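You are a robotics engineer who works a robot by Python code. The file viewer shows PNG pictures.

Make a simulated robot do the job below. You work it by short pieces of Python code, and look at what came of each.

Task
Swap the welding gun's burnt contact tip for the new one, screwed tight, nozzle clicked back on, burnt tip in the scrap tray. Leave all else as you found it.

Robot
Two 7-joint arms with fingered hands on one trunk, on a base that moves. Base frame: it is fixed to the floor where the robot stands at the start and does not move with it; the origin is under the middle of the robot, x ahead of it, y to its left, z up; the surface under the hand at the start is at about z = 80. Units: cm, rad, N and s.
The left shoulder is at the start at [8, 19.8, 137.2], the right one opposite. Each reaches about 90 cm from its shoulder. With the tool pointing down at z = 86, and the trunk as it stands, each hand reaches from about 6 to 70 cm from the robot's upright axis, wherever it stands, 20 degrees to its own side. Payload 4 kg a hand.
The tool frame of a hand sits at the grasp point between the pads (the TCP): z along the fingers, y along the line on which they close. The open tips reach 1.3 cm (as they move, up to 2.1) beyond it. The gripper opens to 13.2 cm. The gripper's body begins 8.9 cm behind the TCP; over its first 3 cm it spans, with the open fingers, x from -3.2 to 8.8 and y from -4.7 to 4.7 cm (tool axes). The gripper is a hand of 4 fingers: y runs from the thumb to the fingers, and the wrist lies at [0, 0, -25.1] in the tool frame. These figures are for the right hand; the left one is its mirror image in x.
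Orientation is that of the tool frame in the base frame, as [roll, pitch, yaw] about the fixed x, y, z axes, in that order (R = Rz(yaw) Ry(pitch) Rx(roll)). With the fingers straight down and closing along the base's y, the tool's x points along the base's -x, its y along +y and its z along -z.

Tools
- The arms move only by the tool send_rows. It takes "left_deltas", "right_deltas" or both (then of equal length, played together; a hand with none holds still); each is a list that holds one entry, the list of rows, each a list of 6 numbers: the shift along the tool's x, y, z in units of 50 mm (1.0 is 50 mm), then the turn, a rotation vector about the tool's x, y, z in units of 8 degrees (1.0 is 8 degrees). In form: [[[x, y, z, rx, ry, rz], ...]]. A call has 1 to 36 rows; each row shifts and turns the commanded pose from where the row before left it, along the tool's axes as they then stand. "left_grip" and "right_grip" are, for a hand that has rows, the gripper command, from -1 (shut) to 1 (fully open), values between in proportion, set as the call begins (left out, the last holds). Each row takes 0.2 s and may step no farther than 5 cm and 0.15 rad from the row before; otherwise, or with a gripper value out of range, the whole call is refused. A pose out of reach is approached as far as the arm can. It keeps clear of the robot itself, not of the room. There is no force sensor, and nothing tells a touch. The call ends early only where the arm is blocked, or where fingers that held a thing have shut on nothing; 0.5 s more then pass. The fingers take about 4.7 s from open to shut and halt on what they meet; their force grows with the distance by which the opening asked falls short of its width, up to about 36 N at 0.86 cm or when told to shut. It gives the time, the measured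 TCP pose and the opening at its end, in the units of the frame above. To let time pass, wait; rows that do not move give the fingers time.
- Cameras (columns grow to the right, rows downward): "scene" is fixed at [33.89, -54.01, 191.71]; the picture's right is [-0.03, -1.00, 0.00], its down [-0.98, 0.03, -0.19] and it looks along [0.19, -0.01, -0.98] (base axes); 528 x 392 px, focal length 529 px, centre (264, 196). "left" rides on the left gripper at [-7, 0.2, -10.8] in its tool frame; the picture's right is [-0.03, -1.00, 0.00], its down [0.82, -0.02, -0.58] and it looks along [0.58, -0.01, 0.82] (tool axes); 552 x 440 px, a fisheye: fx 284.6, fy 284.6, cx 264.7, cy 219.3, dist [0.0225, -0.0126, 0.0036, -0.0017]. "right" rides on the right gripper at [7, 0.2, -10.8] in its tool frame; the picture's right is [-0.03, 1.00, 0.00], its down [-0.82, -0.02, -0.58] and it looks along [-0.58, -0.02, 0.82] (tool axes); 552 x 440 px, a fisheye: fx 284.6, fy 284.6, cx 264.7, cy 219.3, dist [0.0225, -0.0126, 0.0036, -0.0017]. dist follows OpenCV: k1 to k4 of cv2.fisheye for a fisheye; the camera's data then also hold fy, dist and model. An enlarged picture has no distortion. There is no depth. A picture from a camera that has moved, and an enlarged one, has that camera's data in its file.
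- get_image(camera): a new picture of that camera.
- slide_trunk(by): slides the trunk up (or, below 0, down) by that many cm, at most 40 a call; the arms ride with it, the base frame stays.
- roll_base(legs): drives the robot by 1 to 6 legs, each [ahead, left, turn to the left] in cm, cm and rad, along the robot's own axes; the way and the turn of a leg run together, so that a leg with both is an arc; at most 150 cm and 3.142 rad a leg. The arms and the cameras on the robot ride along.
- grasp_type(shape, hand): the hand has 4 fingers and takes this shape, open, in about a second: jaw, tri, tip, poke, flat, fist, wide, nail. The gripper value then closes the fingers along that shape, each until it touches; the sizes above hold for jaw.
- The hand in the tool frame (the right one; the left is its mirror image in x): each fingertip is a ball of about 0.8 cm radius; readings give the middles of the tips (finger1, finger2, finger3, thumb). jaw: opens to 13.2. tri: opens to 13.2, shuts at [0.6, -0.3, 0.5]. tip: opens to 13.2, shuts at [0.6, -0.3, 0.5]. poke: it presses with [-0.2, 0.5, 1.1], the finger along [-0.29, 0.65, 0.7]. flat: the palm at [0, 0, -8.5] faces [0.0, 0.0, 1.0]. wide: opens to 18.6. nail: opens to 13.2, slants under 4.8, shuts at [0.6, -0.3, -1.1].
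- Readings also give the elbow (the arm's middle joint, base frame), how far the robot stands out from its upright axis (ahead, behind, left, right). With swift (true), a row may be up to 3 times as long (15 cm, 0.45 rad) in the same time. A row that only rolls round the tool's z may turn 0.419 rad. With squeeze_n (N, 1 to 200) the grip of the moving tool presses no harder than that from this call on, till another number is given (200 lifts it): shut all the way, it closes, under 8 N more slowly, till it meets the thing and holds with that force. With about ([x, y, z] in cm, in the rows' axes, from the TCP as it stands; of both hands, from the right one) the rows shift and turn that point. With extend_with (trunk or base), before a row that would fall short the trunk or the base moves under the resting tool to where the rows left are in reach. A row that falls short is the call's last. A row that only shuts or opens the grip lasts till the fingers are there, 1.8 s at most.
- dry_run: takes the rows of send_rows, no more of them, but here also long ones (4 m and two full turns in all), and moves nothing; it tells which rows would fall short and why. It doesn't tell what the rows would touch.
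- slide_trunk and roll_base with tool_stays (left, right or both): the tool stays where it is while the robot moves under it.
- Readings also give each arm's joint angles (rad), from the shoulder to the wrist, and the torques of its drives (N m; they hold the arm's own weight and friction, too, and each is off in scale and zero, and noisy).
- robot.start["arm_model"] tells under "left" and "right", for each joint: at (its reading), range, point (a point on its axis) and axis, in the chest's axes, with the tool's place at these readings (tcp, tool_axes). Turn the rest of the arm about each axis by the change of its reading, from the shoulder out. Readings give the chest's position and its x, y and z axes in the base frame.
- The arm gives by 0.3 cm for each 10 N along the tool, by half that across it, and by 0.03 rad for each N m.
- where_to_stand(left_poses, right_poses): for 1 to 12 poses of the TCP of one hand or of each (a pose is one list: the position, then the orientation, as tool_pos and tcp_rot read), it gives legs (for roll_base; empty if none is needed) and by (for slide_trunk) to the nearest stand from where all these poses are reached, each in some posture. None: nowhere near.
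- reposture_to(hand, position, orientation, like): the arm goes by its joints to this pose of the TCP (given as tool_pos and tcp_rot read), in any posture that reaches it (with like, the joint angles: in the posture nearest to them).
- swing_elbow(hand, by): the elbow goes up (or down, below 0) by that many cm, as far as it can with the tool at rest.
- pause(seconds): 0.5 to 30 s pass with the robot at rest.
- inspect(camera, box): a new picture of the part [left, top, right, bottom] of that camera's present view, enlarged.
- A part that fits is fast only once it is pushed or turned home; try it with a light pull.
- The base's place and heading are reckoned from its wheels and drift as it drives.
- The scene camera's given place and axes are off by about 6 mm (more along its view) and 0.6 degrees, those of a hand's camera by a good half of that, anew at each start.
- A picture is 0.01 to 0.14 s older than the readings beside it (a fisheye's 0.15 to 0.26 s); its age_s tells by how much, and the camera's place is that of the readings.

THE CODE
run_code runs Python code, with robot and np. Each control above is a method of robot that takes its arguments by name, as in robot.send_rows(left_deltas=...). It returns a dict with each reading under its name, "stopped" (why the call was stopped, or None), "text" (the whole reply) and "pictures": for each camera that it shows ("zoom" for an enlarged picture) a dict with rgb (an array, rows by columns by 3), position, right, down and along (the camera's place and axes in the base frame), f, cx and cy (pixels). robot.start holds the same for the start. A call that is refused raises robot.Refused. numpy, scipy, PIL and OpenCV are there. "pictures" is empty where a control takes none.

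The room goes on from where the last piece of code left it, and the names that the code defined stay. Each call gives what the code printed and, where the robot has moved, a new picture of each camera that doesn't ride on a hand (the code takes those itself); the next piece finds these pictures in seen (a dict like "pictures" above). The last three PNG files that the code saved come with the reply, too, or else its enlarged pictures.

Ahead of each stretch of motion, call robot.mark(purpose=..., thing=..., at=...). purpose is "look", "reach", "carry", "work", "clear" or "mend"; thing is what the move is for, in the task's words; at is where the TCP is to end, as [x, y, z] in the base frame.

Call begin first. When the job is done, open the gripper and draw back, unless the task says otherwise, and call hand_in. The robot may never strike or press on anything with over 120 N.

Request:
begin()

```text
The code runs in /workdir/runs/start0.
time_s: 0.0
left_tool_pos: [48.51, -3.81, 98.66]
left_tcp_rot: [-3.141, -0.002, -3.141]
left_finger_gap: 13.19
left_shape: jaw
left_fingertips: [[-1.8, 7.44, 0.51], [1.77, 7.42, 0.51], [1.85, -7.39, 0.44], [-1.74, -7.35, 0.43]]
left_joint angles: [-0.525, 0.159, 0.73, 1.168, 1.868, 2.838, -2.32]
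left_joint torques: [0.89, 14.46, 11.98, 5.95, 0.19, -0.08, -0.29]
left_elbow: [23.51, 10.48, 112.94]
right_tool_pos: [36.71, -51.87, 98.54]
right_tcp_rot: [3.14, -0.002, -3.14]
right_finger_gap: 13.21
right_shape: jaw
right_fingertips: [[1.83, 7.43, 0.45], [-1.71, 7.38, 0.5], [-1.77, -7.37, 0.55], [1.77, -7.41, 0.5]]
right_joint angles: [0.843, -0.065, 0.956, 1.169, 1.847, 2.861, -0.567]
right_joint torques: [0.34, 8.51, 15.99, 8.5, 0.02, -0.07, -0.05]
right_elbow: [17.83, -30.46, 112.69]
trunk travel left (down, up): [-78.2, 5.8]
robot x, y, heading: [0.0, 0.07, 0.0]
stands out: [58.0, 27.5, 28.8, 60.2]
chest position: [0.32, -0.09, 137.14]
chest axes: [[1.0, 0.0, -0.002], [0.0, 1.0, 0.0015], [0.002, -0.0015, 1.0]]
at 0 s; pictures: scene
```

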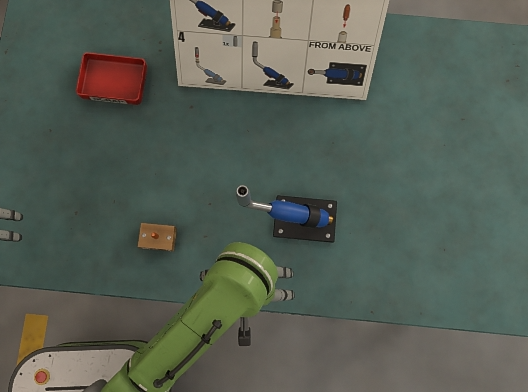

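```python
from PIL import Image
import json
def save(rgb,name,scale=1):
    im=Image.fromarray(np.asarray(rgb).astype(np.uint8))
    if scale!=1: im=im.resize((int(im.width*scale),int(im.height*scale)),Image.LANCZOS)
    im.save(name)
print(robot.start.keys())
print(robot.start['arm_model'])
r=robot.inspect(camera='scene',box=[160,0,400,110]); save(r['pictures']['zoom']['rgb'],'card.png'); print(r['pictures']['zoom']['rgb'].shape)
r=robot.inspect(camera='scene',box=[225,170,345,260]); save(r['pictures']['zoom']['rgb'],'gun.png')
r=robot.get_image(camera='right'); save(r['pictures']['right']['rgb'],'right.png',2)
print(r['text'])
```

```text
dict_keys(['stopped', 'text', 'time_s', 'left_tool_pos', 'left_tcp_rot', 'left_finger_gap', 'left_shape', 'left_fingertips', 'left_joint angles', 'left_joint torques', 'left_elbow', 'right_tool_pos', 'right_tcp_rot', 'right_finger_gap', 'right_shape', 'right_fingertips', 'right_joint angles', 'right_joint torques', 'right_elbow', 'trunk travel left (down, up)', 'robot x, y, heading', 'stands out', 'chest position', 'chest axes', 'pictures', 'arm_model'])
{'left': {'at': [-0.52569, 0.15935, 0.72955, 1.16728, 1.86715, 2.8386, -2.31954], 'range': [[-1.8675, 1.8675], [-1.15192, 2.16421], [-0.45379, 1.65806], [0.03491, 2.56563], [-2.86234, 2.86234], [-2.86234, 2.86234], [-3.00197, 3.00197]], 'point': [[7.71, 19.98, 10.0], [7.73, 19.96, 0.0], [10.07, 18.6, -16.58], [23.32, 10.9, -24.32], [32.25, 5.73, -22.93], [48.1, -3.46, -13.2], [48.12, -3.48, -20.2]], 'axis': [[-0.002, 0.0015, 1.0], [-0.5018, -0.865, 0.0003], [-0.5018, -0.865, 0.0003], [-0.5018, -0.865, 0.0003], [-0.7641, 0.4431, -0.4689], [-0.5911, 0.6354, 0.4969], [-0.0031, 0.0022, 1.0]], 'slides': [False, False, False, False, False, False, False], 'tcp': [48.18, -3.52, -38.33], 'tool_axes':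 [[-1.0, -0.0001, -0.0031], [-0.0001, 1.0, -0.0022], [0.0031, -0.0022, -1.0]]}, 'right': {'at': [0.84299, -0.06528, 0.95679, 1.17007, 1.84726, 2.86025, -0.56688], 'range': [[-1.8675, 1.8675], [-1.15192, 2.16421], [-0.45379, 1.65806], [0.03491, 2.56563], [-2.86234, 2.86234], [-2.86234, 2.86234], [-3.00197, 3.00197]], 'point': [[7.71, -19.53, 10.06], [7.73, -19.54, 0.06], [7.03, -18.75, -16.7], [17.24, -30.21, -24.41], [24.1, -37.9, -22.96], [36.25, -51.55, -13.14], [36.28, -51.57, -20.14]], 'axis': [[0.002, -0.0015, -1.0], [-0.7466, -0.6653, -0.0005], [-0.7466, -0.6653, -0.0005], [-0.7466, -0.6653, -0.0005], [0.5858, -0.6578, 0.4735], [0.7321, -0.4661, -0.4969], [0.0032, -0.0021, -1.0]], 'slides': [False, False, False, False, False, False, False], 'tcp': [36.33, -51.61, -38.27], 'tool_axes': [[-1.0, 0.0001, -0.0032], [0.0001, 1.0, -0.0021], [0.0032, -0.0021, -1.0]]}}
(392, 528, 3)
taken
at 0 s; pictures: card.png, gun.png, right.png
```

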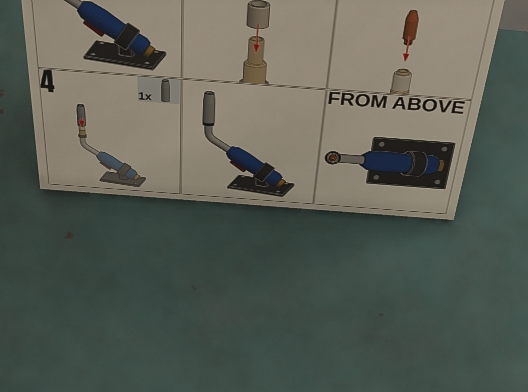

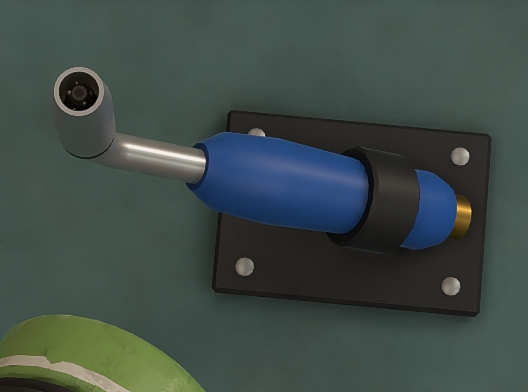

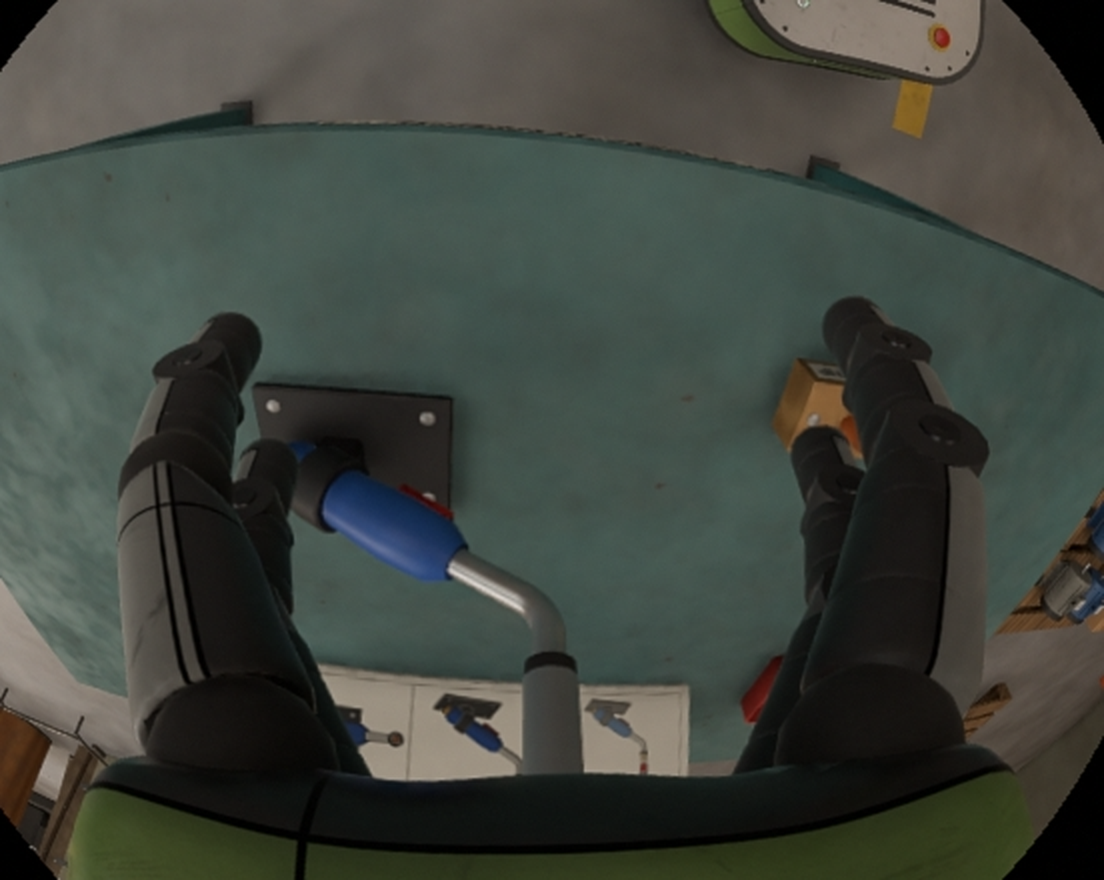

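```python
r=robot.get_image(camera='left'); save(r['pictures']['left']['rgb'],'left.png',2)
r=robot.inspect(camera='scene',box=[125,210,195,262]); save(r['pictures']['zoom']['rgb'],'block.png',2)
r=robot.inspect(camera='scene',box=[60,40,160,115]); save(r['pictures']['zoom']['rgb'],'tray.png')
print({k:v for k,v in r['pictures']['zoom'].items() if k!='rgb'})
print({k:v for k,v in robot.start['pictures']['scene'].items() if k!='rgb'})
```

```text
{'position': array([ 33.89, -54.01, 191.71]), 'right': array([-0.0348, -0.9994,  0.    ]), 'down': array([-0.9811,  0.0341, -0.1905]), 'along': array([ 0.1904, -0.0066, -0.9817]), 'f': 2766.7, 'cx': 1068.9, 'cy': 815.4, 'age_s': 0.092}
{'position': array([ 33.89, -54.01, 191.71]), 'right': array([-0.0348, -0.9994,  0.    ]), 'down': array([-0.9811,  0.0341, -0.1905]), 'along': array([ 0.1904, -0.0066, -0.9817]), 'f': 529.3, 'cx': 264.0, 'cy': 196.0, 'age_s': 0.092}
at 0 s; pictures: left.png, block.png, tray.png
```

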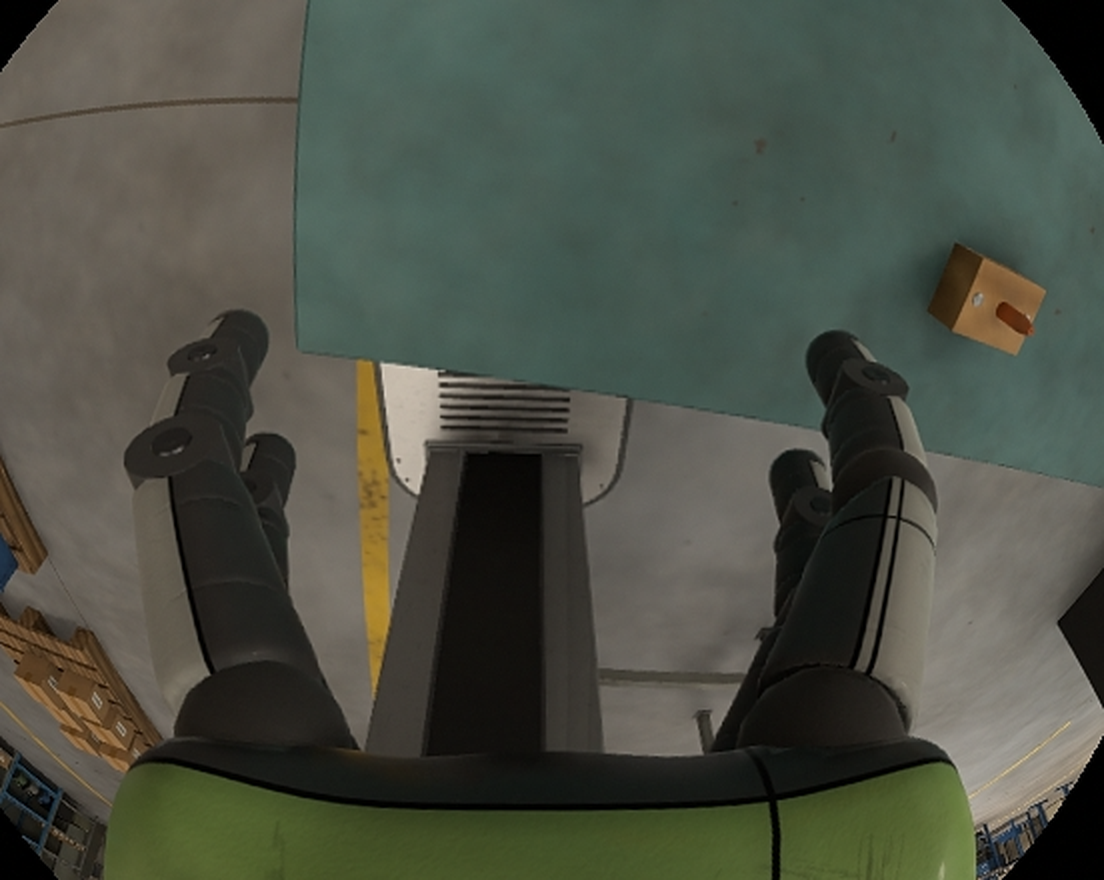

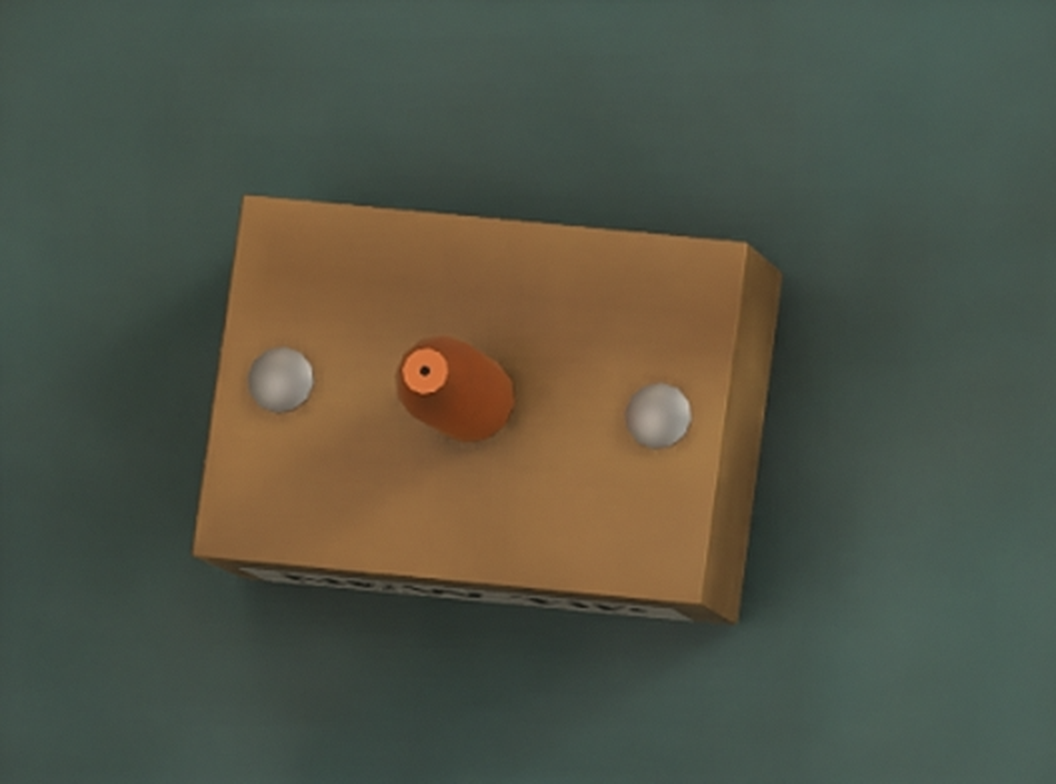

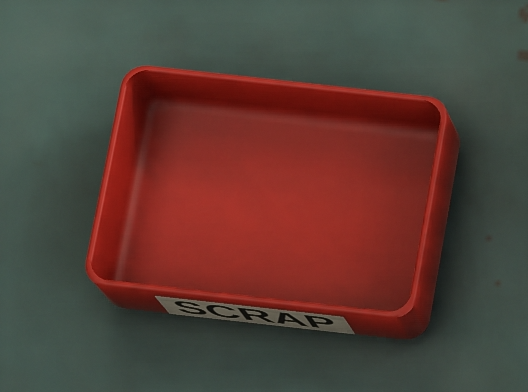

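```python
r=robot.inspect(camera='scene',box=[165,0,270,78]); save(r['pictures']['zoom']['rgb'],'c1.png',2)
r=robot.inspect(camera='scene',box=[240,0,320,60]); save(r['pictures']['zoom']['rgb'],'c2.png',2)
r=robot.inspect(camera='scene',box=[300,0,390,67]); save(r['pictures']['zoom']['rgb'],'c3.png',2)
```

```text
at 0 s; pictures: c1.png, c2.png, c3.png
```

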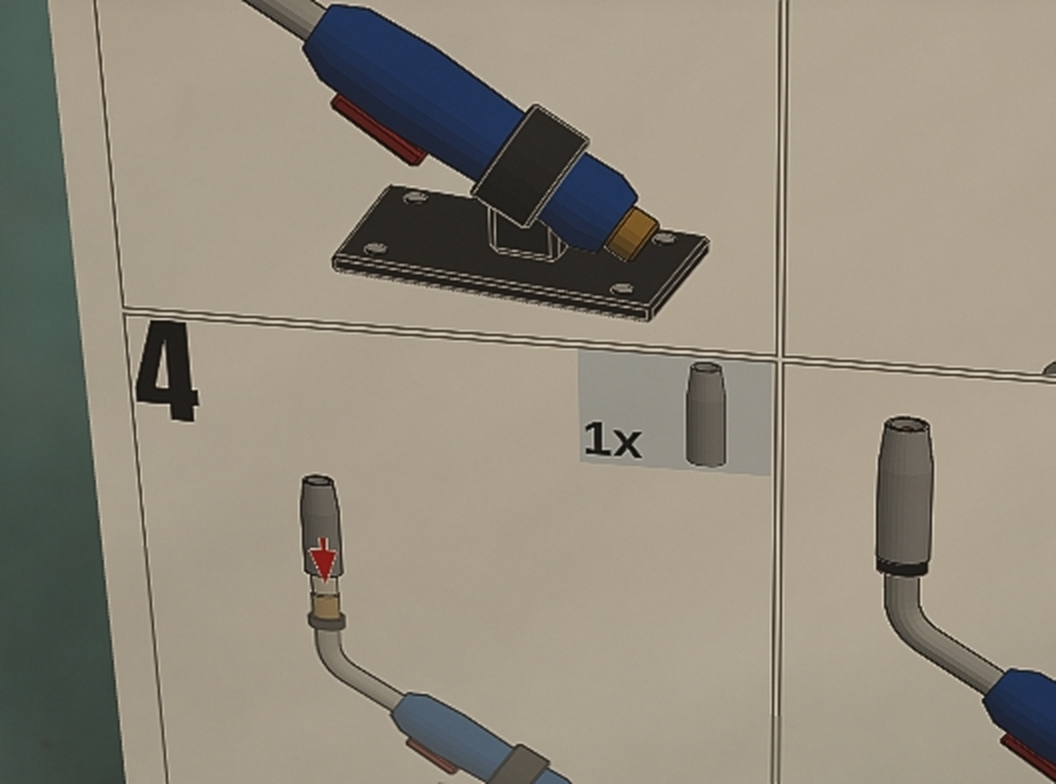

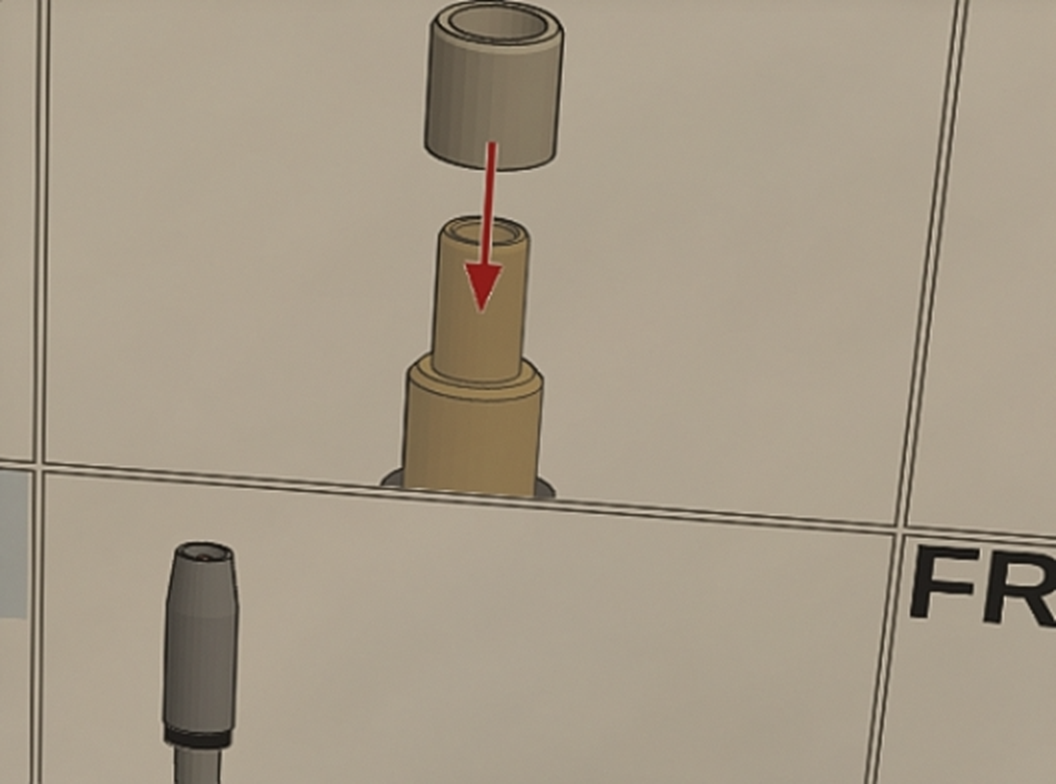

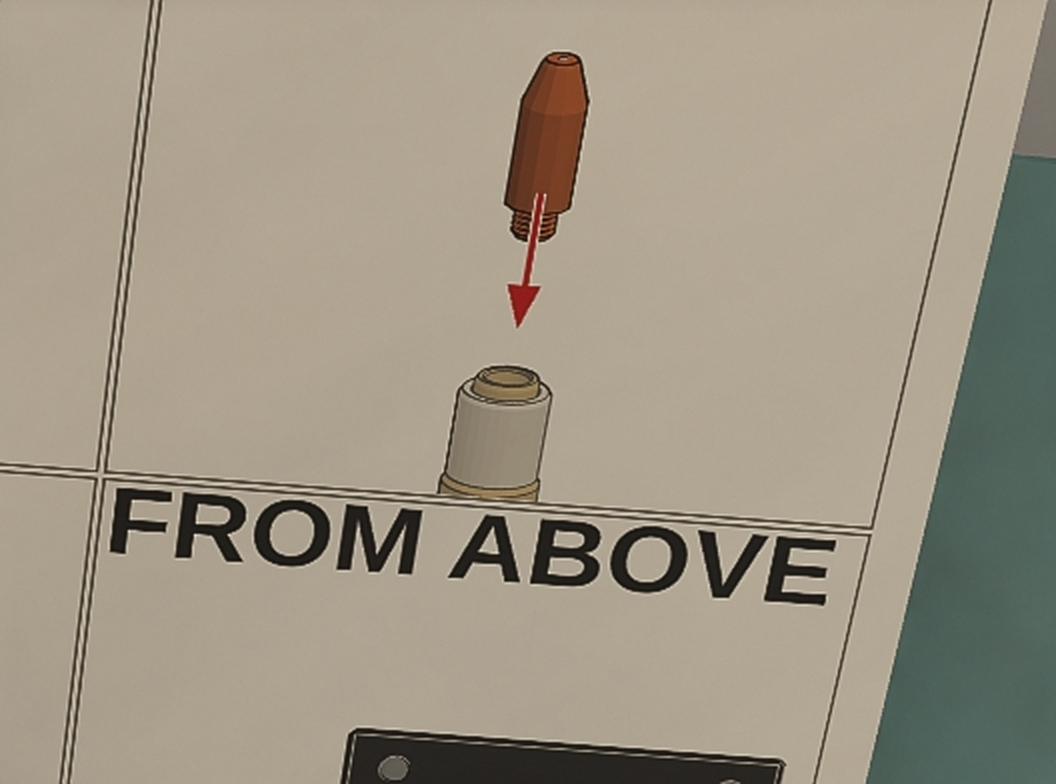

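```python
import cv2
from scipy.spatial.transform import Rotation as Rot
from PIL import ImageDraw
np.set_printoptions(precision=3,suppress=True)
def ray(p,u,v):
    if 'dist' in p and p.get('dist') is not None:
        K=np.array([[p['f'],0,p['cx']],[0,p.get('fy',p['f']),p['cy']],[0,0,1]])
        x,y=cv2.fisheye.undistortPoints(np.array([[[u,v]]],float),K,np.array(p['dist'],float)).ravel()
    else: x=(u-p['cx'])/p['f']; y=(v-p['cy'])/p['f']
    d=np.array(p['along'])+x*np.array(p['right'])+y*np.array(p['down'])
    return np.array(p['position'],float),d/np.linalg.norm(d)
def proj(p,X):
    d=np.array(X,float)-p['position']; c=np.array([d@p['right'],d@p['down'],d@p['along']])
    if 'dist' in p and p.get('dist') is not None:
        r=np.hypot(c[0],c[1]); th=np.arctan2(r,c[2]); k=p['dist']
        td=th*(1+k[0]*th**2+k[1]*th**4+k[2]*th**6+k[3]*th**8)
        return np.array([p['cx']+p['f']*td*c[0]/r,p['cy']+p['f']*td*c[1]/r])
    return np.array([p['cx']+p['f']*c[0]/c[2],p['cy']+p['f']*c[1]/c[2]])
def atz(p,u,v,z):
    o,d=ray(p,u,v); return o+d*(z-o[2])/d[2]
def tri(*rays):
    A=np.zeros((3,3));b=np.zeros(3)
    for o,d in rays:
        M=np.eye(3)-np.outer(d,d);A+=M;b+=M@o
    X=np.linalg.solve(A,b)
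    return X,[np.linalg.norm(np.cross(X-o,d)) for o,d in rays]
def zoom(cam,box,name=None,s=2):
    p=robot.inspect(camera=cam,box=[int(round(b)) for b in box])['pictures']['zoom']
    if name: save(p['rgb'],name,s)
    return p
def info(p): return {k:v for k,v in p.items() if k!='rgb'}
S0=robot.start['pictures']['scene']
zs_noz=zoom('scene',[220,176,270,213],'a.png')
zr_noz=zoom('right',[215,270,335,390],'b.png')
zr_pl=zoom('right',[110,170,260,290],'c.png')
print(info(zs_noz));print(info(zr_noz),zr_noz['rgb'].shape);print(info(zr_pl))
R0=robot.get_image(camera='right')['pictures']['right'];L0=robot.get_image(camera='left')['pictures']['left'];print(info(R0))
```

```text
{'position': array([ 33.89, -54.01, 191.71]), 'right': array([-0.035, -0.999,  0.   ]), 'down': array([-0.981,  0.034, -0.191]), 'along': array([ 0.19 , -0.007, -0.982]), 'f': 5589.8, 'cx': 464.6, 'cy': 211.8, 'age_s': 0.092}
{'position': array([ 29.58, -51.87, 109.29]), 'right': array([0.023, 1.   , 0.   ]), 'down': array([ 0.816, -0.019,  0.577]), 'along': array([ 0.577, -0.013, -0.817]), 'f': 1073.8, 'cx': 229.3, 'cy': -193.7, 'age_s': 0.174} (552, 552, 3)
{'position': array([ 29.58, -51.87, 109.29]), 'right': array([0.023, 1.   , 0.   ]), 'down': array([ 0.816, -0.019,  0.577]), 'along': array([ 0.577, -0.013, -0.817]), 'f': 924.0, 'cx': 567.2, 'cy': 235.4, 'age_s': 0.174}
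{'position': array([ 29.58, -51.87, 109.29]), 'right': array([0.023, 1.   , 0.   ]), 'down': array([ 0.816, -0.019,  0.577]), 'along': array([ 0.577, -0.013, -0.817]), 'f': 284.6, 'cx': 264.7, 'cy': 219.3, 'fy': 284.6, 'dist': array([ 0.022, -0.013,  0.004, -0.002]), 'model': 'fisheye', 'age_s': 0.174}
at 0 s; pictures: a.png, b.png, c.png
```

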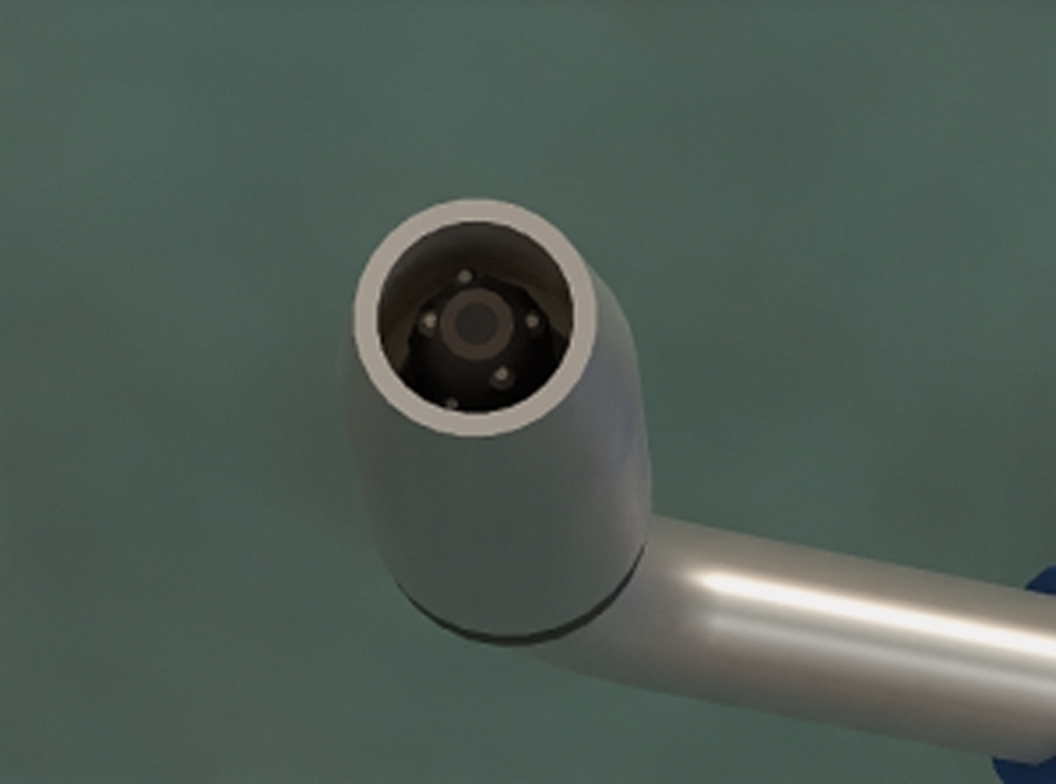

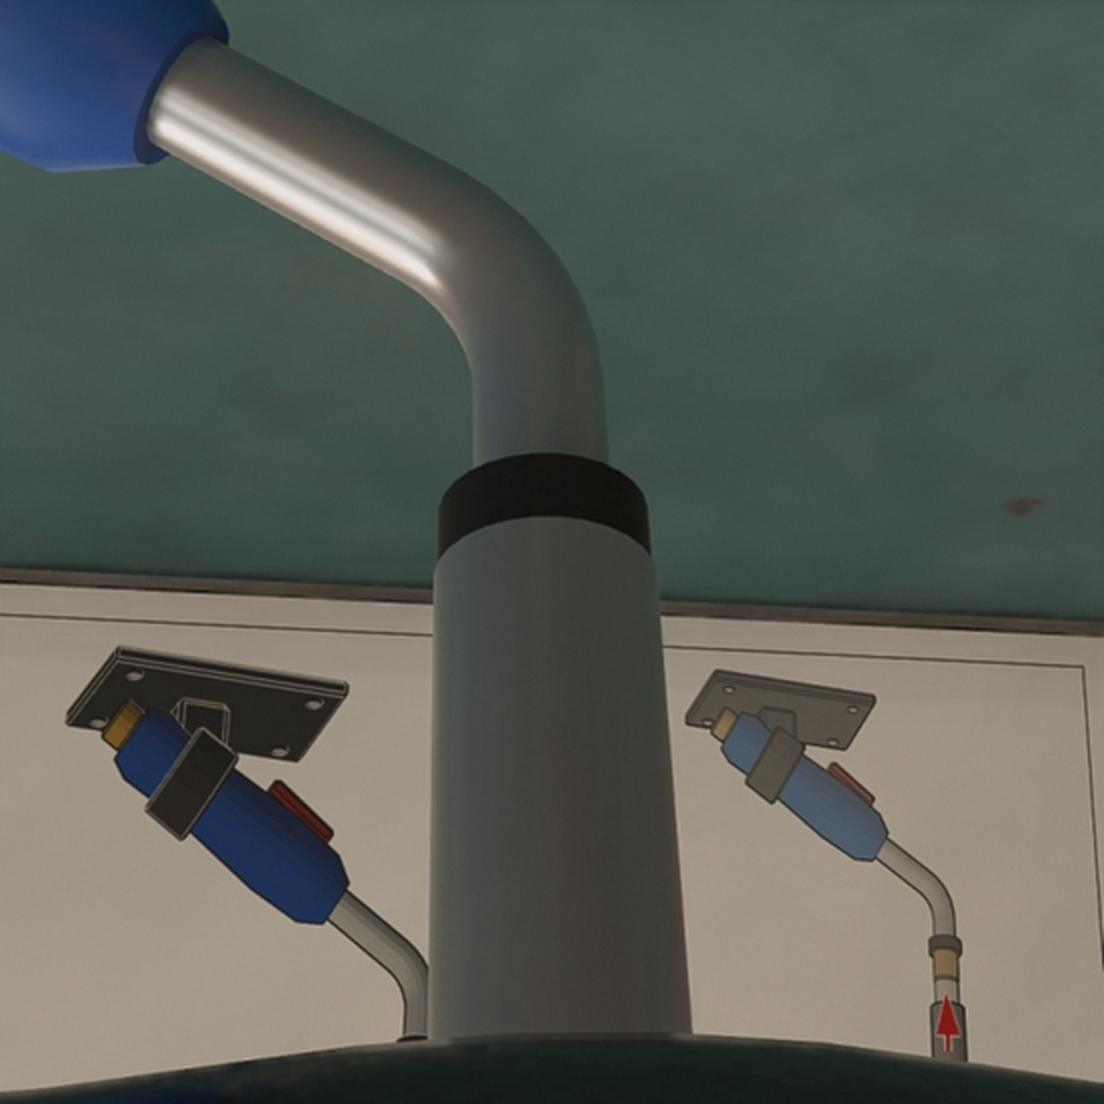

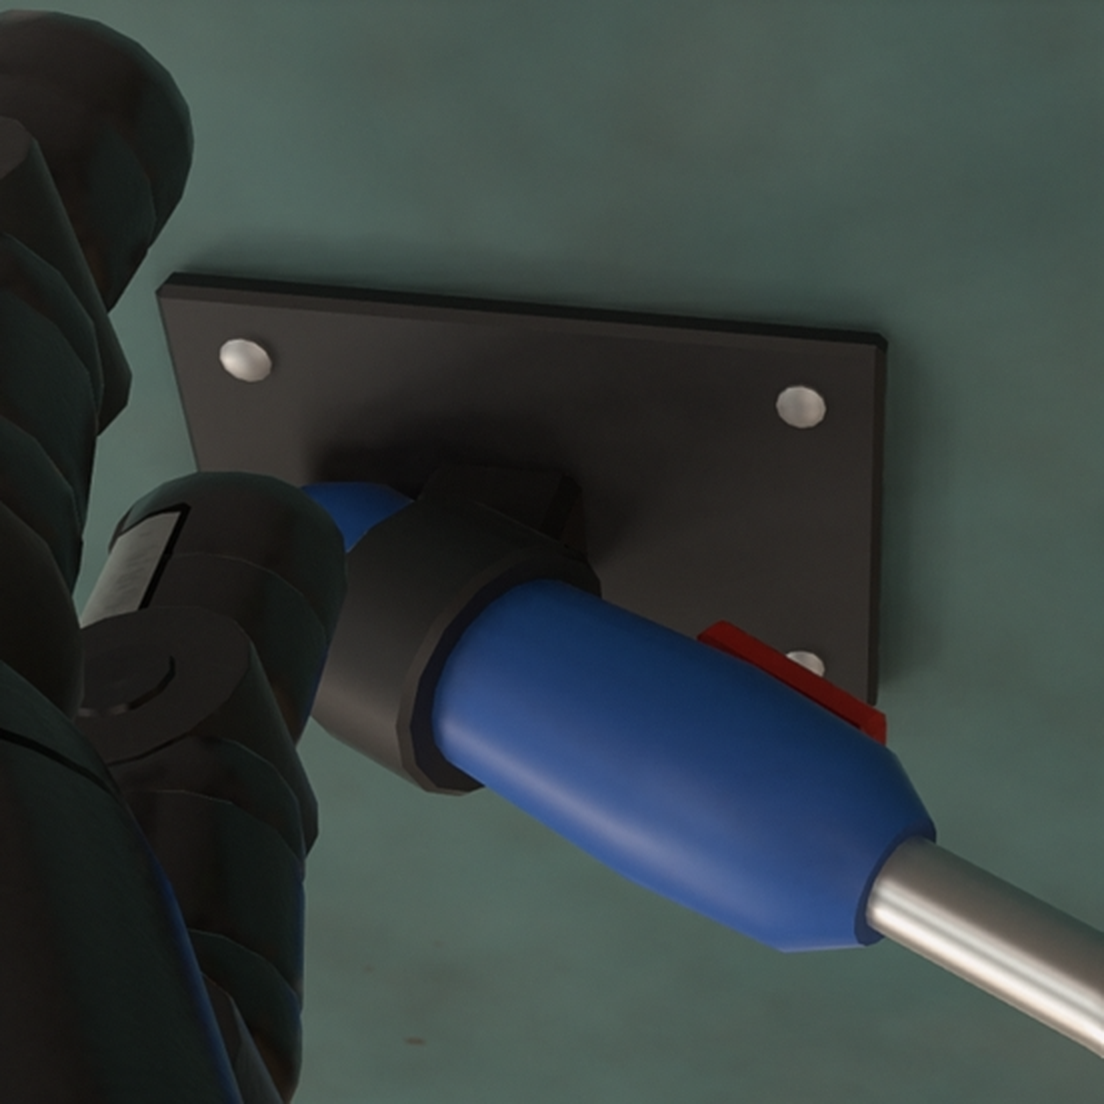

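```python
zs_gun=zoom('scene',[225,170,345,260])
print(tri(ray(zs_gun,245,266),ray(zr_pl,400.5,203)))
print(tri(ray(zs_gun,451,286),ray(zr_pl,122.5,180)))
nb,_=tri(ray(zs_noz,255,250),ray(zr_noz,273.5,292));print(nb,_)
for z in [102,103,104,105,106]: print(atz(zs_noz,237.5,158.5,z))
d=(nb-zr_noz['position'])@zr_noz['along'];print('dia',113/zr_noz['f']*d)
zs_bl=zoom('scene',[125,210,195,262])
zl_bl=zoom('left',[455,110,535,190],'a.png')
zr_bl=zoom('right',[375,165,455,245],'b.png')
print(info(zl_bl))
for uv in [(112,79),(0,286),(264,307),(528,336),(178,86),(367,99)]: print(uv,atz(S0,*uv,80))
```

```text
(array([ 47.594, -58.103,  81.67 ]), [np.float64(0.14347582370377554), np.float64(0.14347582370378004)])
(array([ 46.311, -67.801,  81.762]), [np.float64(0.024429499078275355), np.float64(0.024429499078284844)])
[ 51.857 -51.203  96.236] [np.float64(0.2140667350227371), np.float64(0.21406673502274395)]
[ 52.307 -50.927 102.   ]
[ 52.102 -50.961 103.   ]
[ 51.897 -50.995 104.   ]
[ 51.691 -51.03  105.   ]
[ 51.486 -51.064 106.   ]
dia 2.4736127867094693
{'position': array([ 55.58,  -3.74, 109.49]), 'right': array([ 0.025, -1.   , -0.003]), 'down': array([-0.815, -0.022,  0.579]), 'along': array([-0.579, -0.012, -0.815]), 'f': 789.4, 'cx': -620.2, 'cy': 560.3, 'age_s': 0.181}
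(112, 79) [ 83.499 -21.569  80.   ]
(0, 286) [38.399  0.812 80.   ]
(264, 307) [ 32.212 -53.95   80.   ]
(528, 336) [  24.532 -107.701   80.   ]
(178, 86) [ 81.314 -36.379  80.   ]
(367, 99) [ 76.77  -78.472  80.   ]
at 0 s; pictures: a.png, b.png
```

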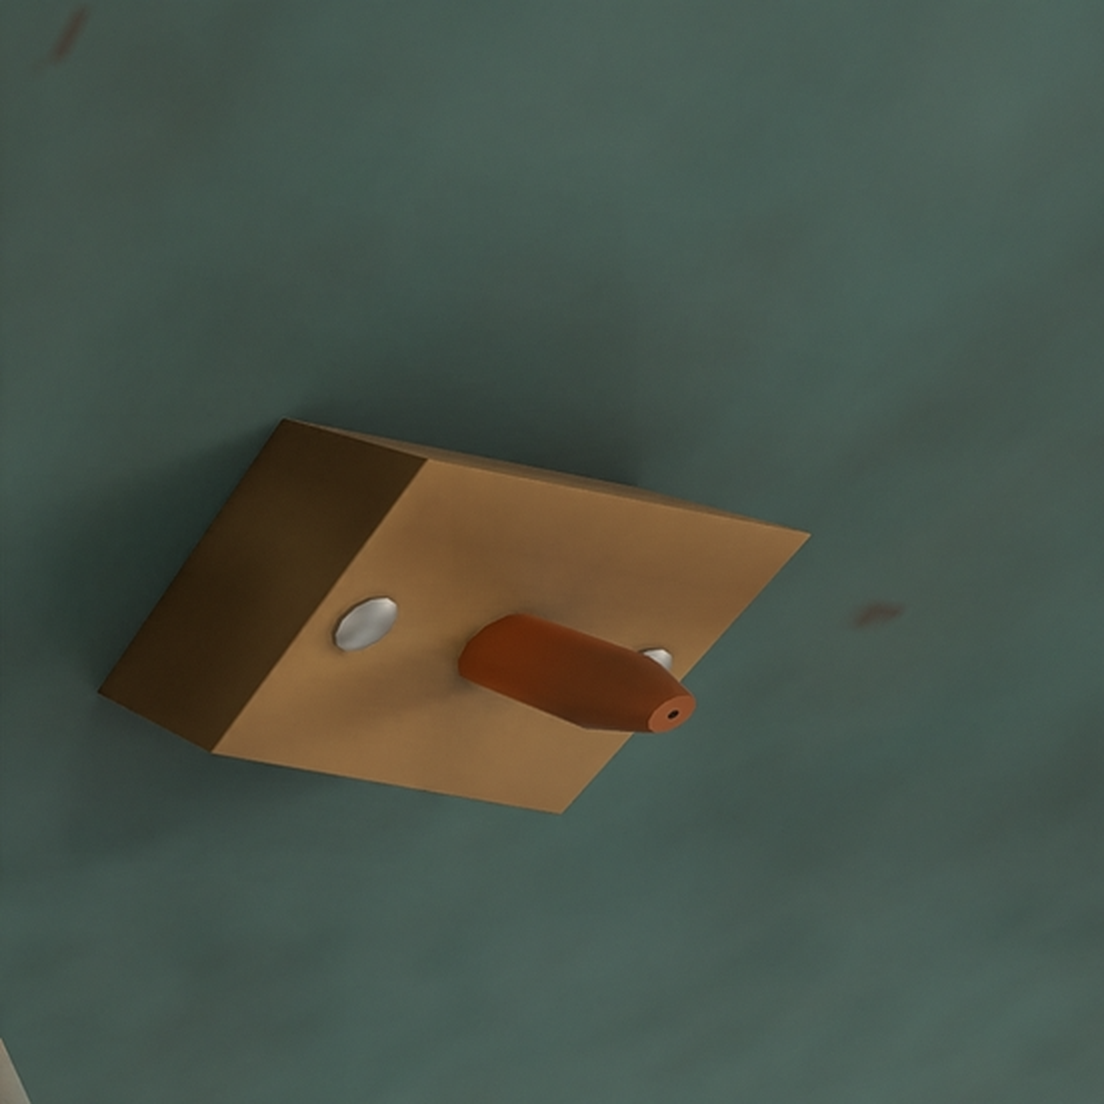

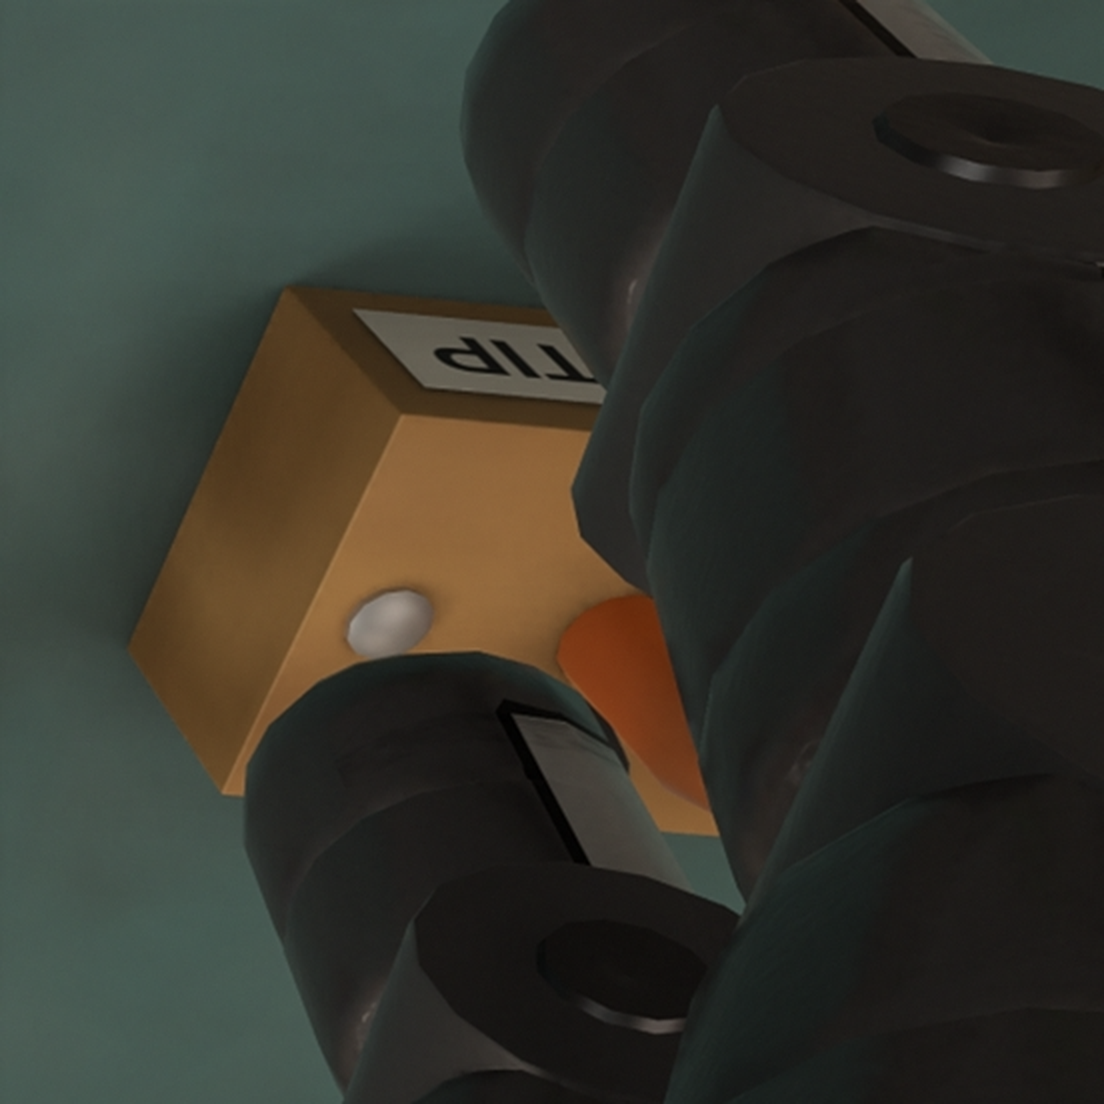

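```python
h=lambda p,u,v: ray(p,u/2,v/2)
print('tip top',tri(h(zs_bl,425,371),h(zl_bl,673,714)))
print('near right top corner',tri(h(zs_bl,702,603),h(zl_bl,560,813),h(zr_bl,402,414)),tri(h(zl_bl,560,813),h(zr_bl,402,414)))
print('far right top corner',tri(h(zs_bl,747,242),h(zl_bl,811,535),h(zr_bl,222,794)),tri(h(zl_bl,811,535),h(zr_bl,222,794)))
print('near right bottom',tri(h(zs_bl,738,624),h(zr_bl,285,288)))
print('far right bottom',tri(h(zs_bl,782,272),h(zr_bl,128,648)))
print('far left top',tri(h(zs_bl,246,196),h(zl_bl,427,459)))
print('near left top',tri(h(zs_bl,194,555),h(zl_bl,212,752)))
down=[np.pi,0,np.pi]
for P in [[52,-51,101],[52,-51,114],[46,-32,86],[83,-22,86],[81,-24,86]]:
    print(P,robot.where_to_stand(right_poses=[P+down])['text'])
print(robot.where_to_stand(right_poses=[P+down for P in [[52,-51,101],[52,-51,114],[46,-32,86],[83,-22,85]]])['text'])
print(robot.where_to_stand(right_poses=[P+down for P in [[52,-51,101],[52,-51,106],[46,-32,86],[83,-22,85]]],left_poses=[P+down for P in [[52,-51,101],[52,-51,114]]])['text'])
```

```text
tip top (array([ 47.4  , -32.421,  86.637]), [np.float64(0.2060294628361434), np.float64(0.20602946283615506)])
near right top corner (array([ 44.47 , -35.76 ,  83.334]), [np.float64(0.33812130759551096), np.float64(0.21153968800504655), np.float64(0.218733361321052)]) (array([ 44.506, -36.001,  83.269]), [np.float64(0.07664556319923618), np.float64(0.076645563199248)])
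far right top corner (array([ 49.331, -36.389,  83.41 ]), [np.float64(0.31694916897647896), np.float64(0.18403534346046152), np.float64(0.23781491249070416)]) (array([ 49.357, -36.636,  83.334]), [np.float64(0.07636992719292389), np.float64(0.0763699271929288)])
near right bottom (array([ 44.507, -35.554,  79.933]), [np.float64(0.24519073231582478), np.float64(0.24519073231581767)])
far right bottom (array([ 49.394, -36.204,  80.01 ]), [np.float64(0.22644544144374115), np.float64(0.22644544144375958)])
far left top (array([ 50.264, -29.363,  83.736]), [np.float64(0.2143320799517952), np.float64(0.21433207995180154)])
near left top (array([ 45.434, -28.738,  83.673]), [np.float64(0.27047377950045853), np.float64(0.2704737795004528)])
[52, -51, 101] legs: [[7.5, 0.0, 0.0]]
by: 0.0
[52, -51, 114] legs: [[0.0, -7.5, 0.0]]
by: 0.0
[46, -32, 86] legs: []
by: 0.0
[83, -22, 86] legs: [[15.0, -7.5, 0.0], [0.0, 0.0, 0.524]]
by: -20.0
[81, -24, 86] legs: [[15.0, -7.5, 0.0], [0.0, 0.0, 0.524]]
by: -10.0
legs: None
by: None
legs: None
by: None
at 0 s; pictures: scene
```

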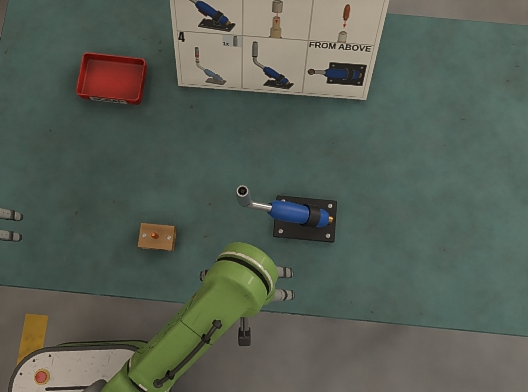

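```python
for uv in [(235,105),(825,165),(60,152),(990,248)]: print('R',uv,atz(R0,uv[0]/2,uv[1]/2,0))
for uv in [(712,10),(760,55),(880,75),(950,82),(983,30)]: print('base',uv,atz(R0,uv[0]/2,uv[1]/2,5),atz(R0,uv[0]/2,uv[1]/2,25))
for uv in [(378,365),(632,402),(395,485),(610,490)]: print('Lbase',uv,atz(L0,uv[0]/2,uv[1]/2,25))
print('estop',tri(ray(S0,41,377),ray(R0,470.5,18.5)))
zoom('right',[330,0,510,130],'a.png');zoom('right',[20,20,170,110],'b.png');zoom('scene',[0,280,160,392],'c.png')
# handle top
print(tri(ray(zs_gun,203,166),ray(zr_noz,185/2,95/2)))
```

```text
R (235, 105) [  26.349 -108.815    0.   ]
R (825, 165) [41.282  6.984  0.   ]
R (60, 152) [  24.96  -157.916    0.   ]
R (990, 248) [53.479 58.104  0.   ]
base (712, 10) [ 14.204 -20.211   5.   ] [ 17.153 -26.282  25.   ]
base (760, 55) [ 21.464 -10.985   5.   ] [ 23.02  -18.826  25.   ]
base (880, 75) [20.787 14.603  5.   ] [22.474  1.855 25.   ]
base (950, 82) [18.134 32.41   5.   ] [20.329 16.248 25.   ]
base (983, 30) [ 4.162 40.642  5.   ] [ 9.036 22.901 25.   ]
Lbase (378, 365) [10.328 21.286 25.   ]
Lbase (632, 402) [  3.977 -22.859  25.   ]
Lbase (395, 485) [-16.375  21.238  25.   ]
Lbase (610, 490) [-16.349 -21.142  25.   ]
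estop (array([12.971, 14.2  , 24.123]), [np.float64(0.038653413029736614), np.float64(0.03865341302973598)])
(array([ 51.217, -55.994,  89.672]), [np.float64(0.014195816992650639), np.float64(0.014195816992644307)])
at 0 s; pictures: a.png, b.png, c.png
```

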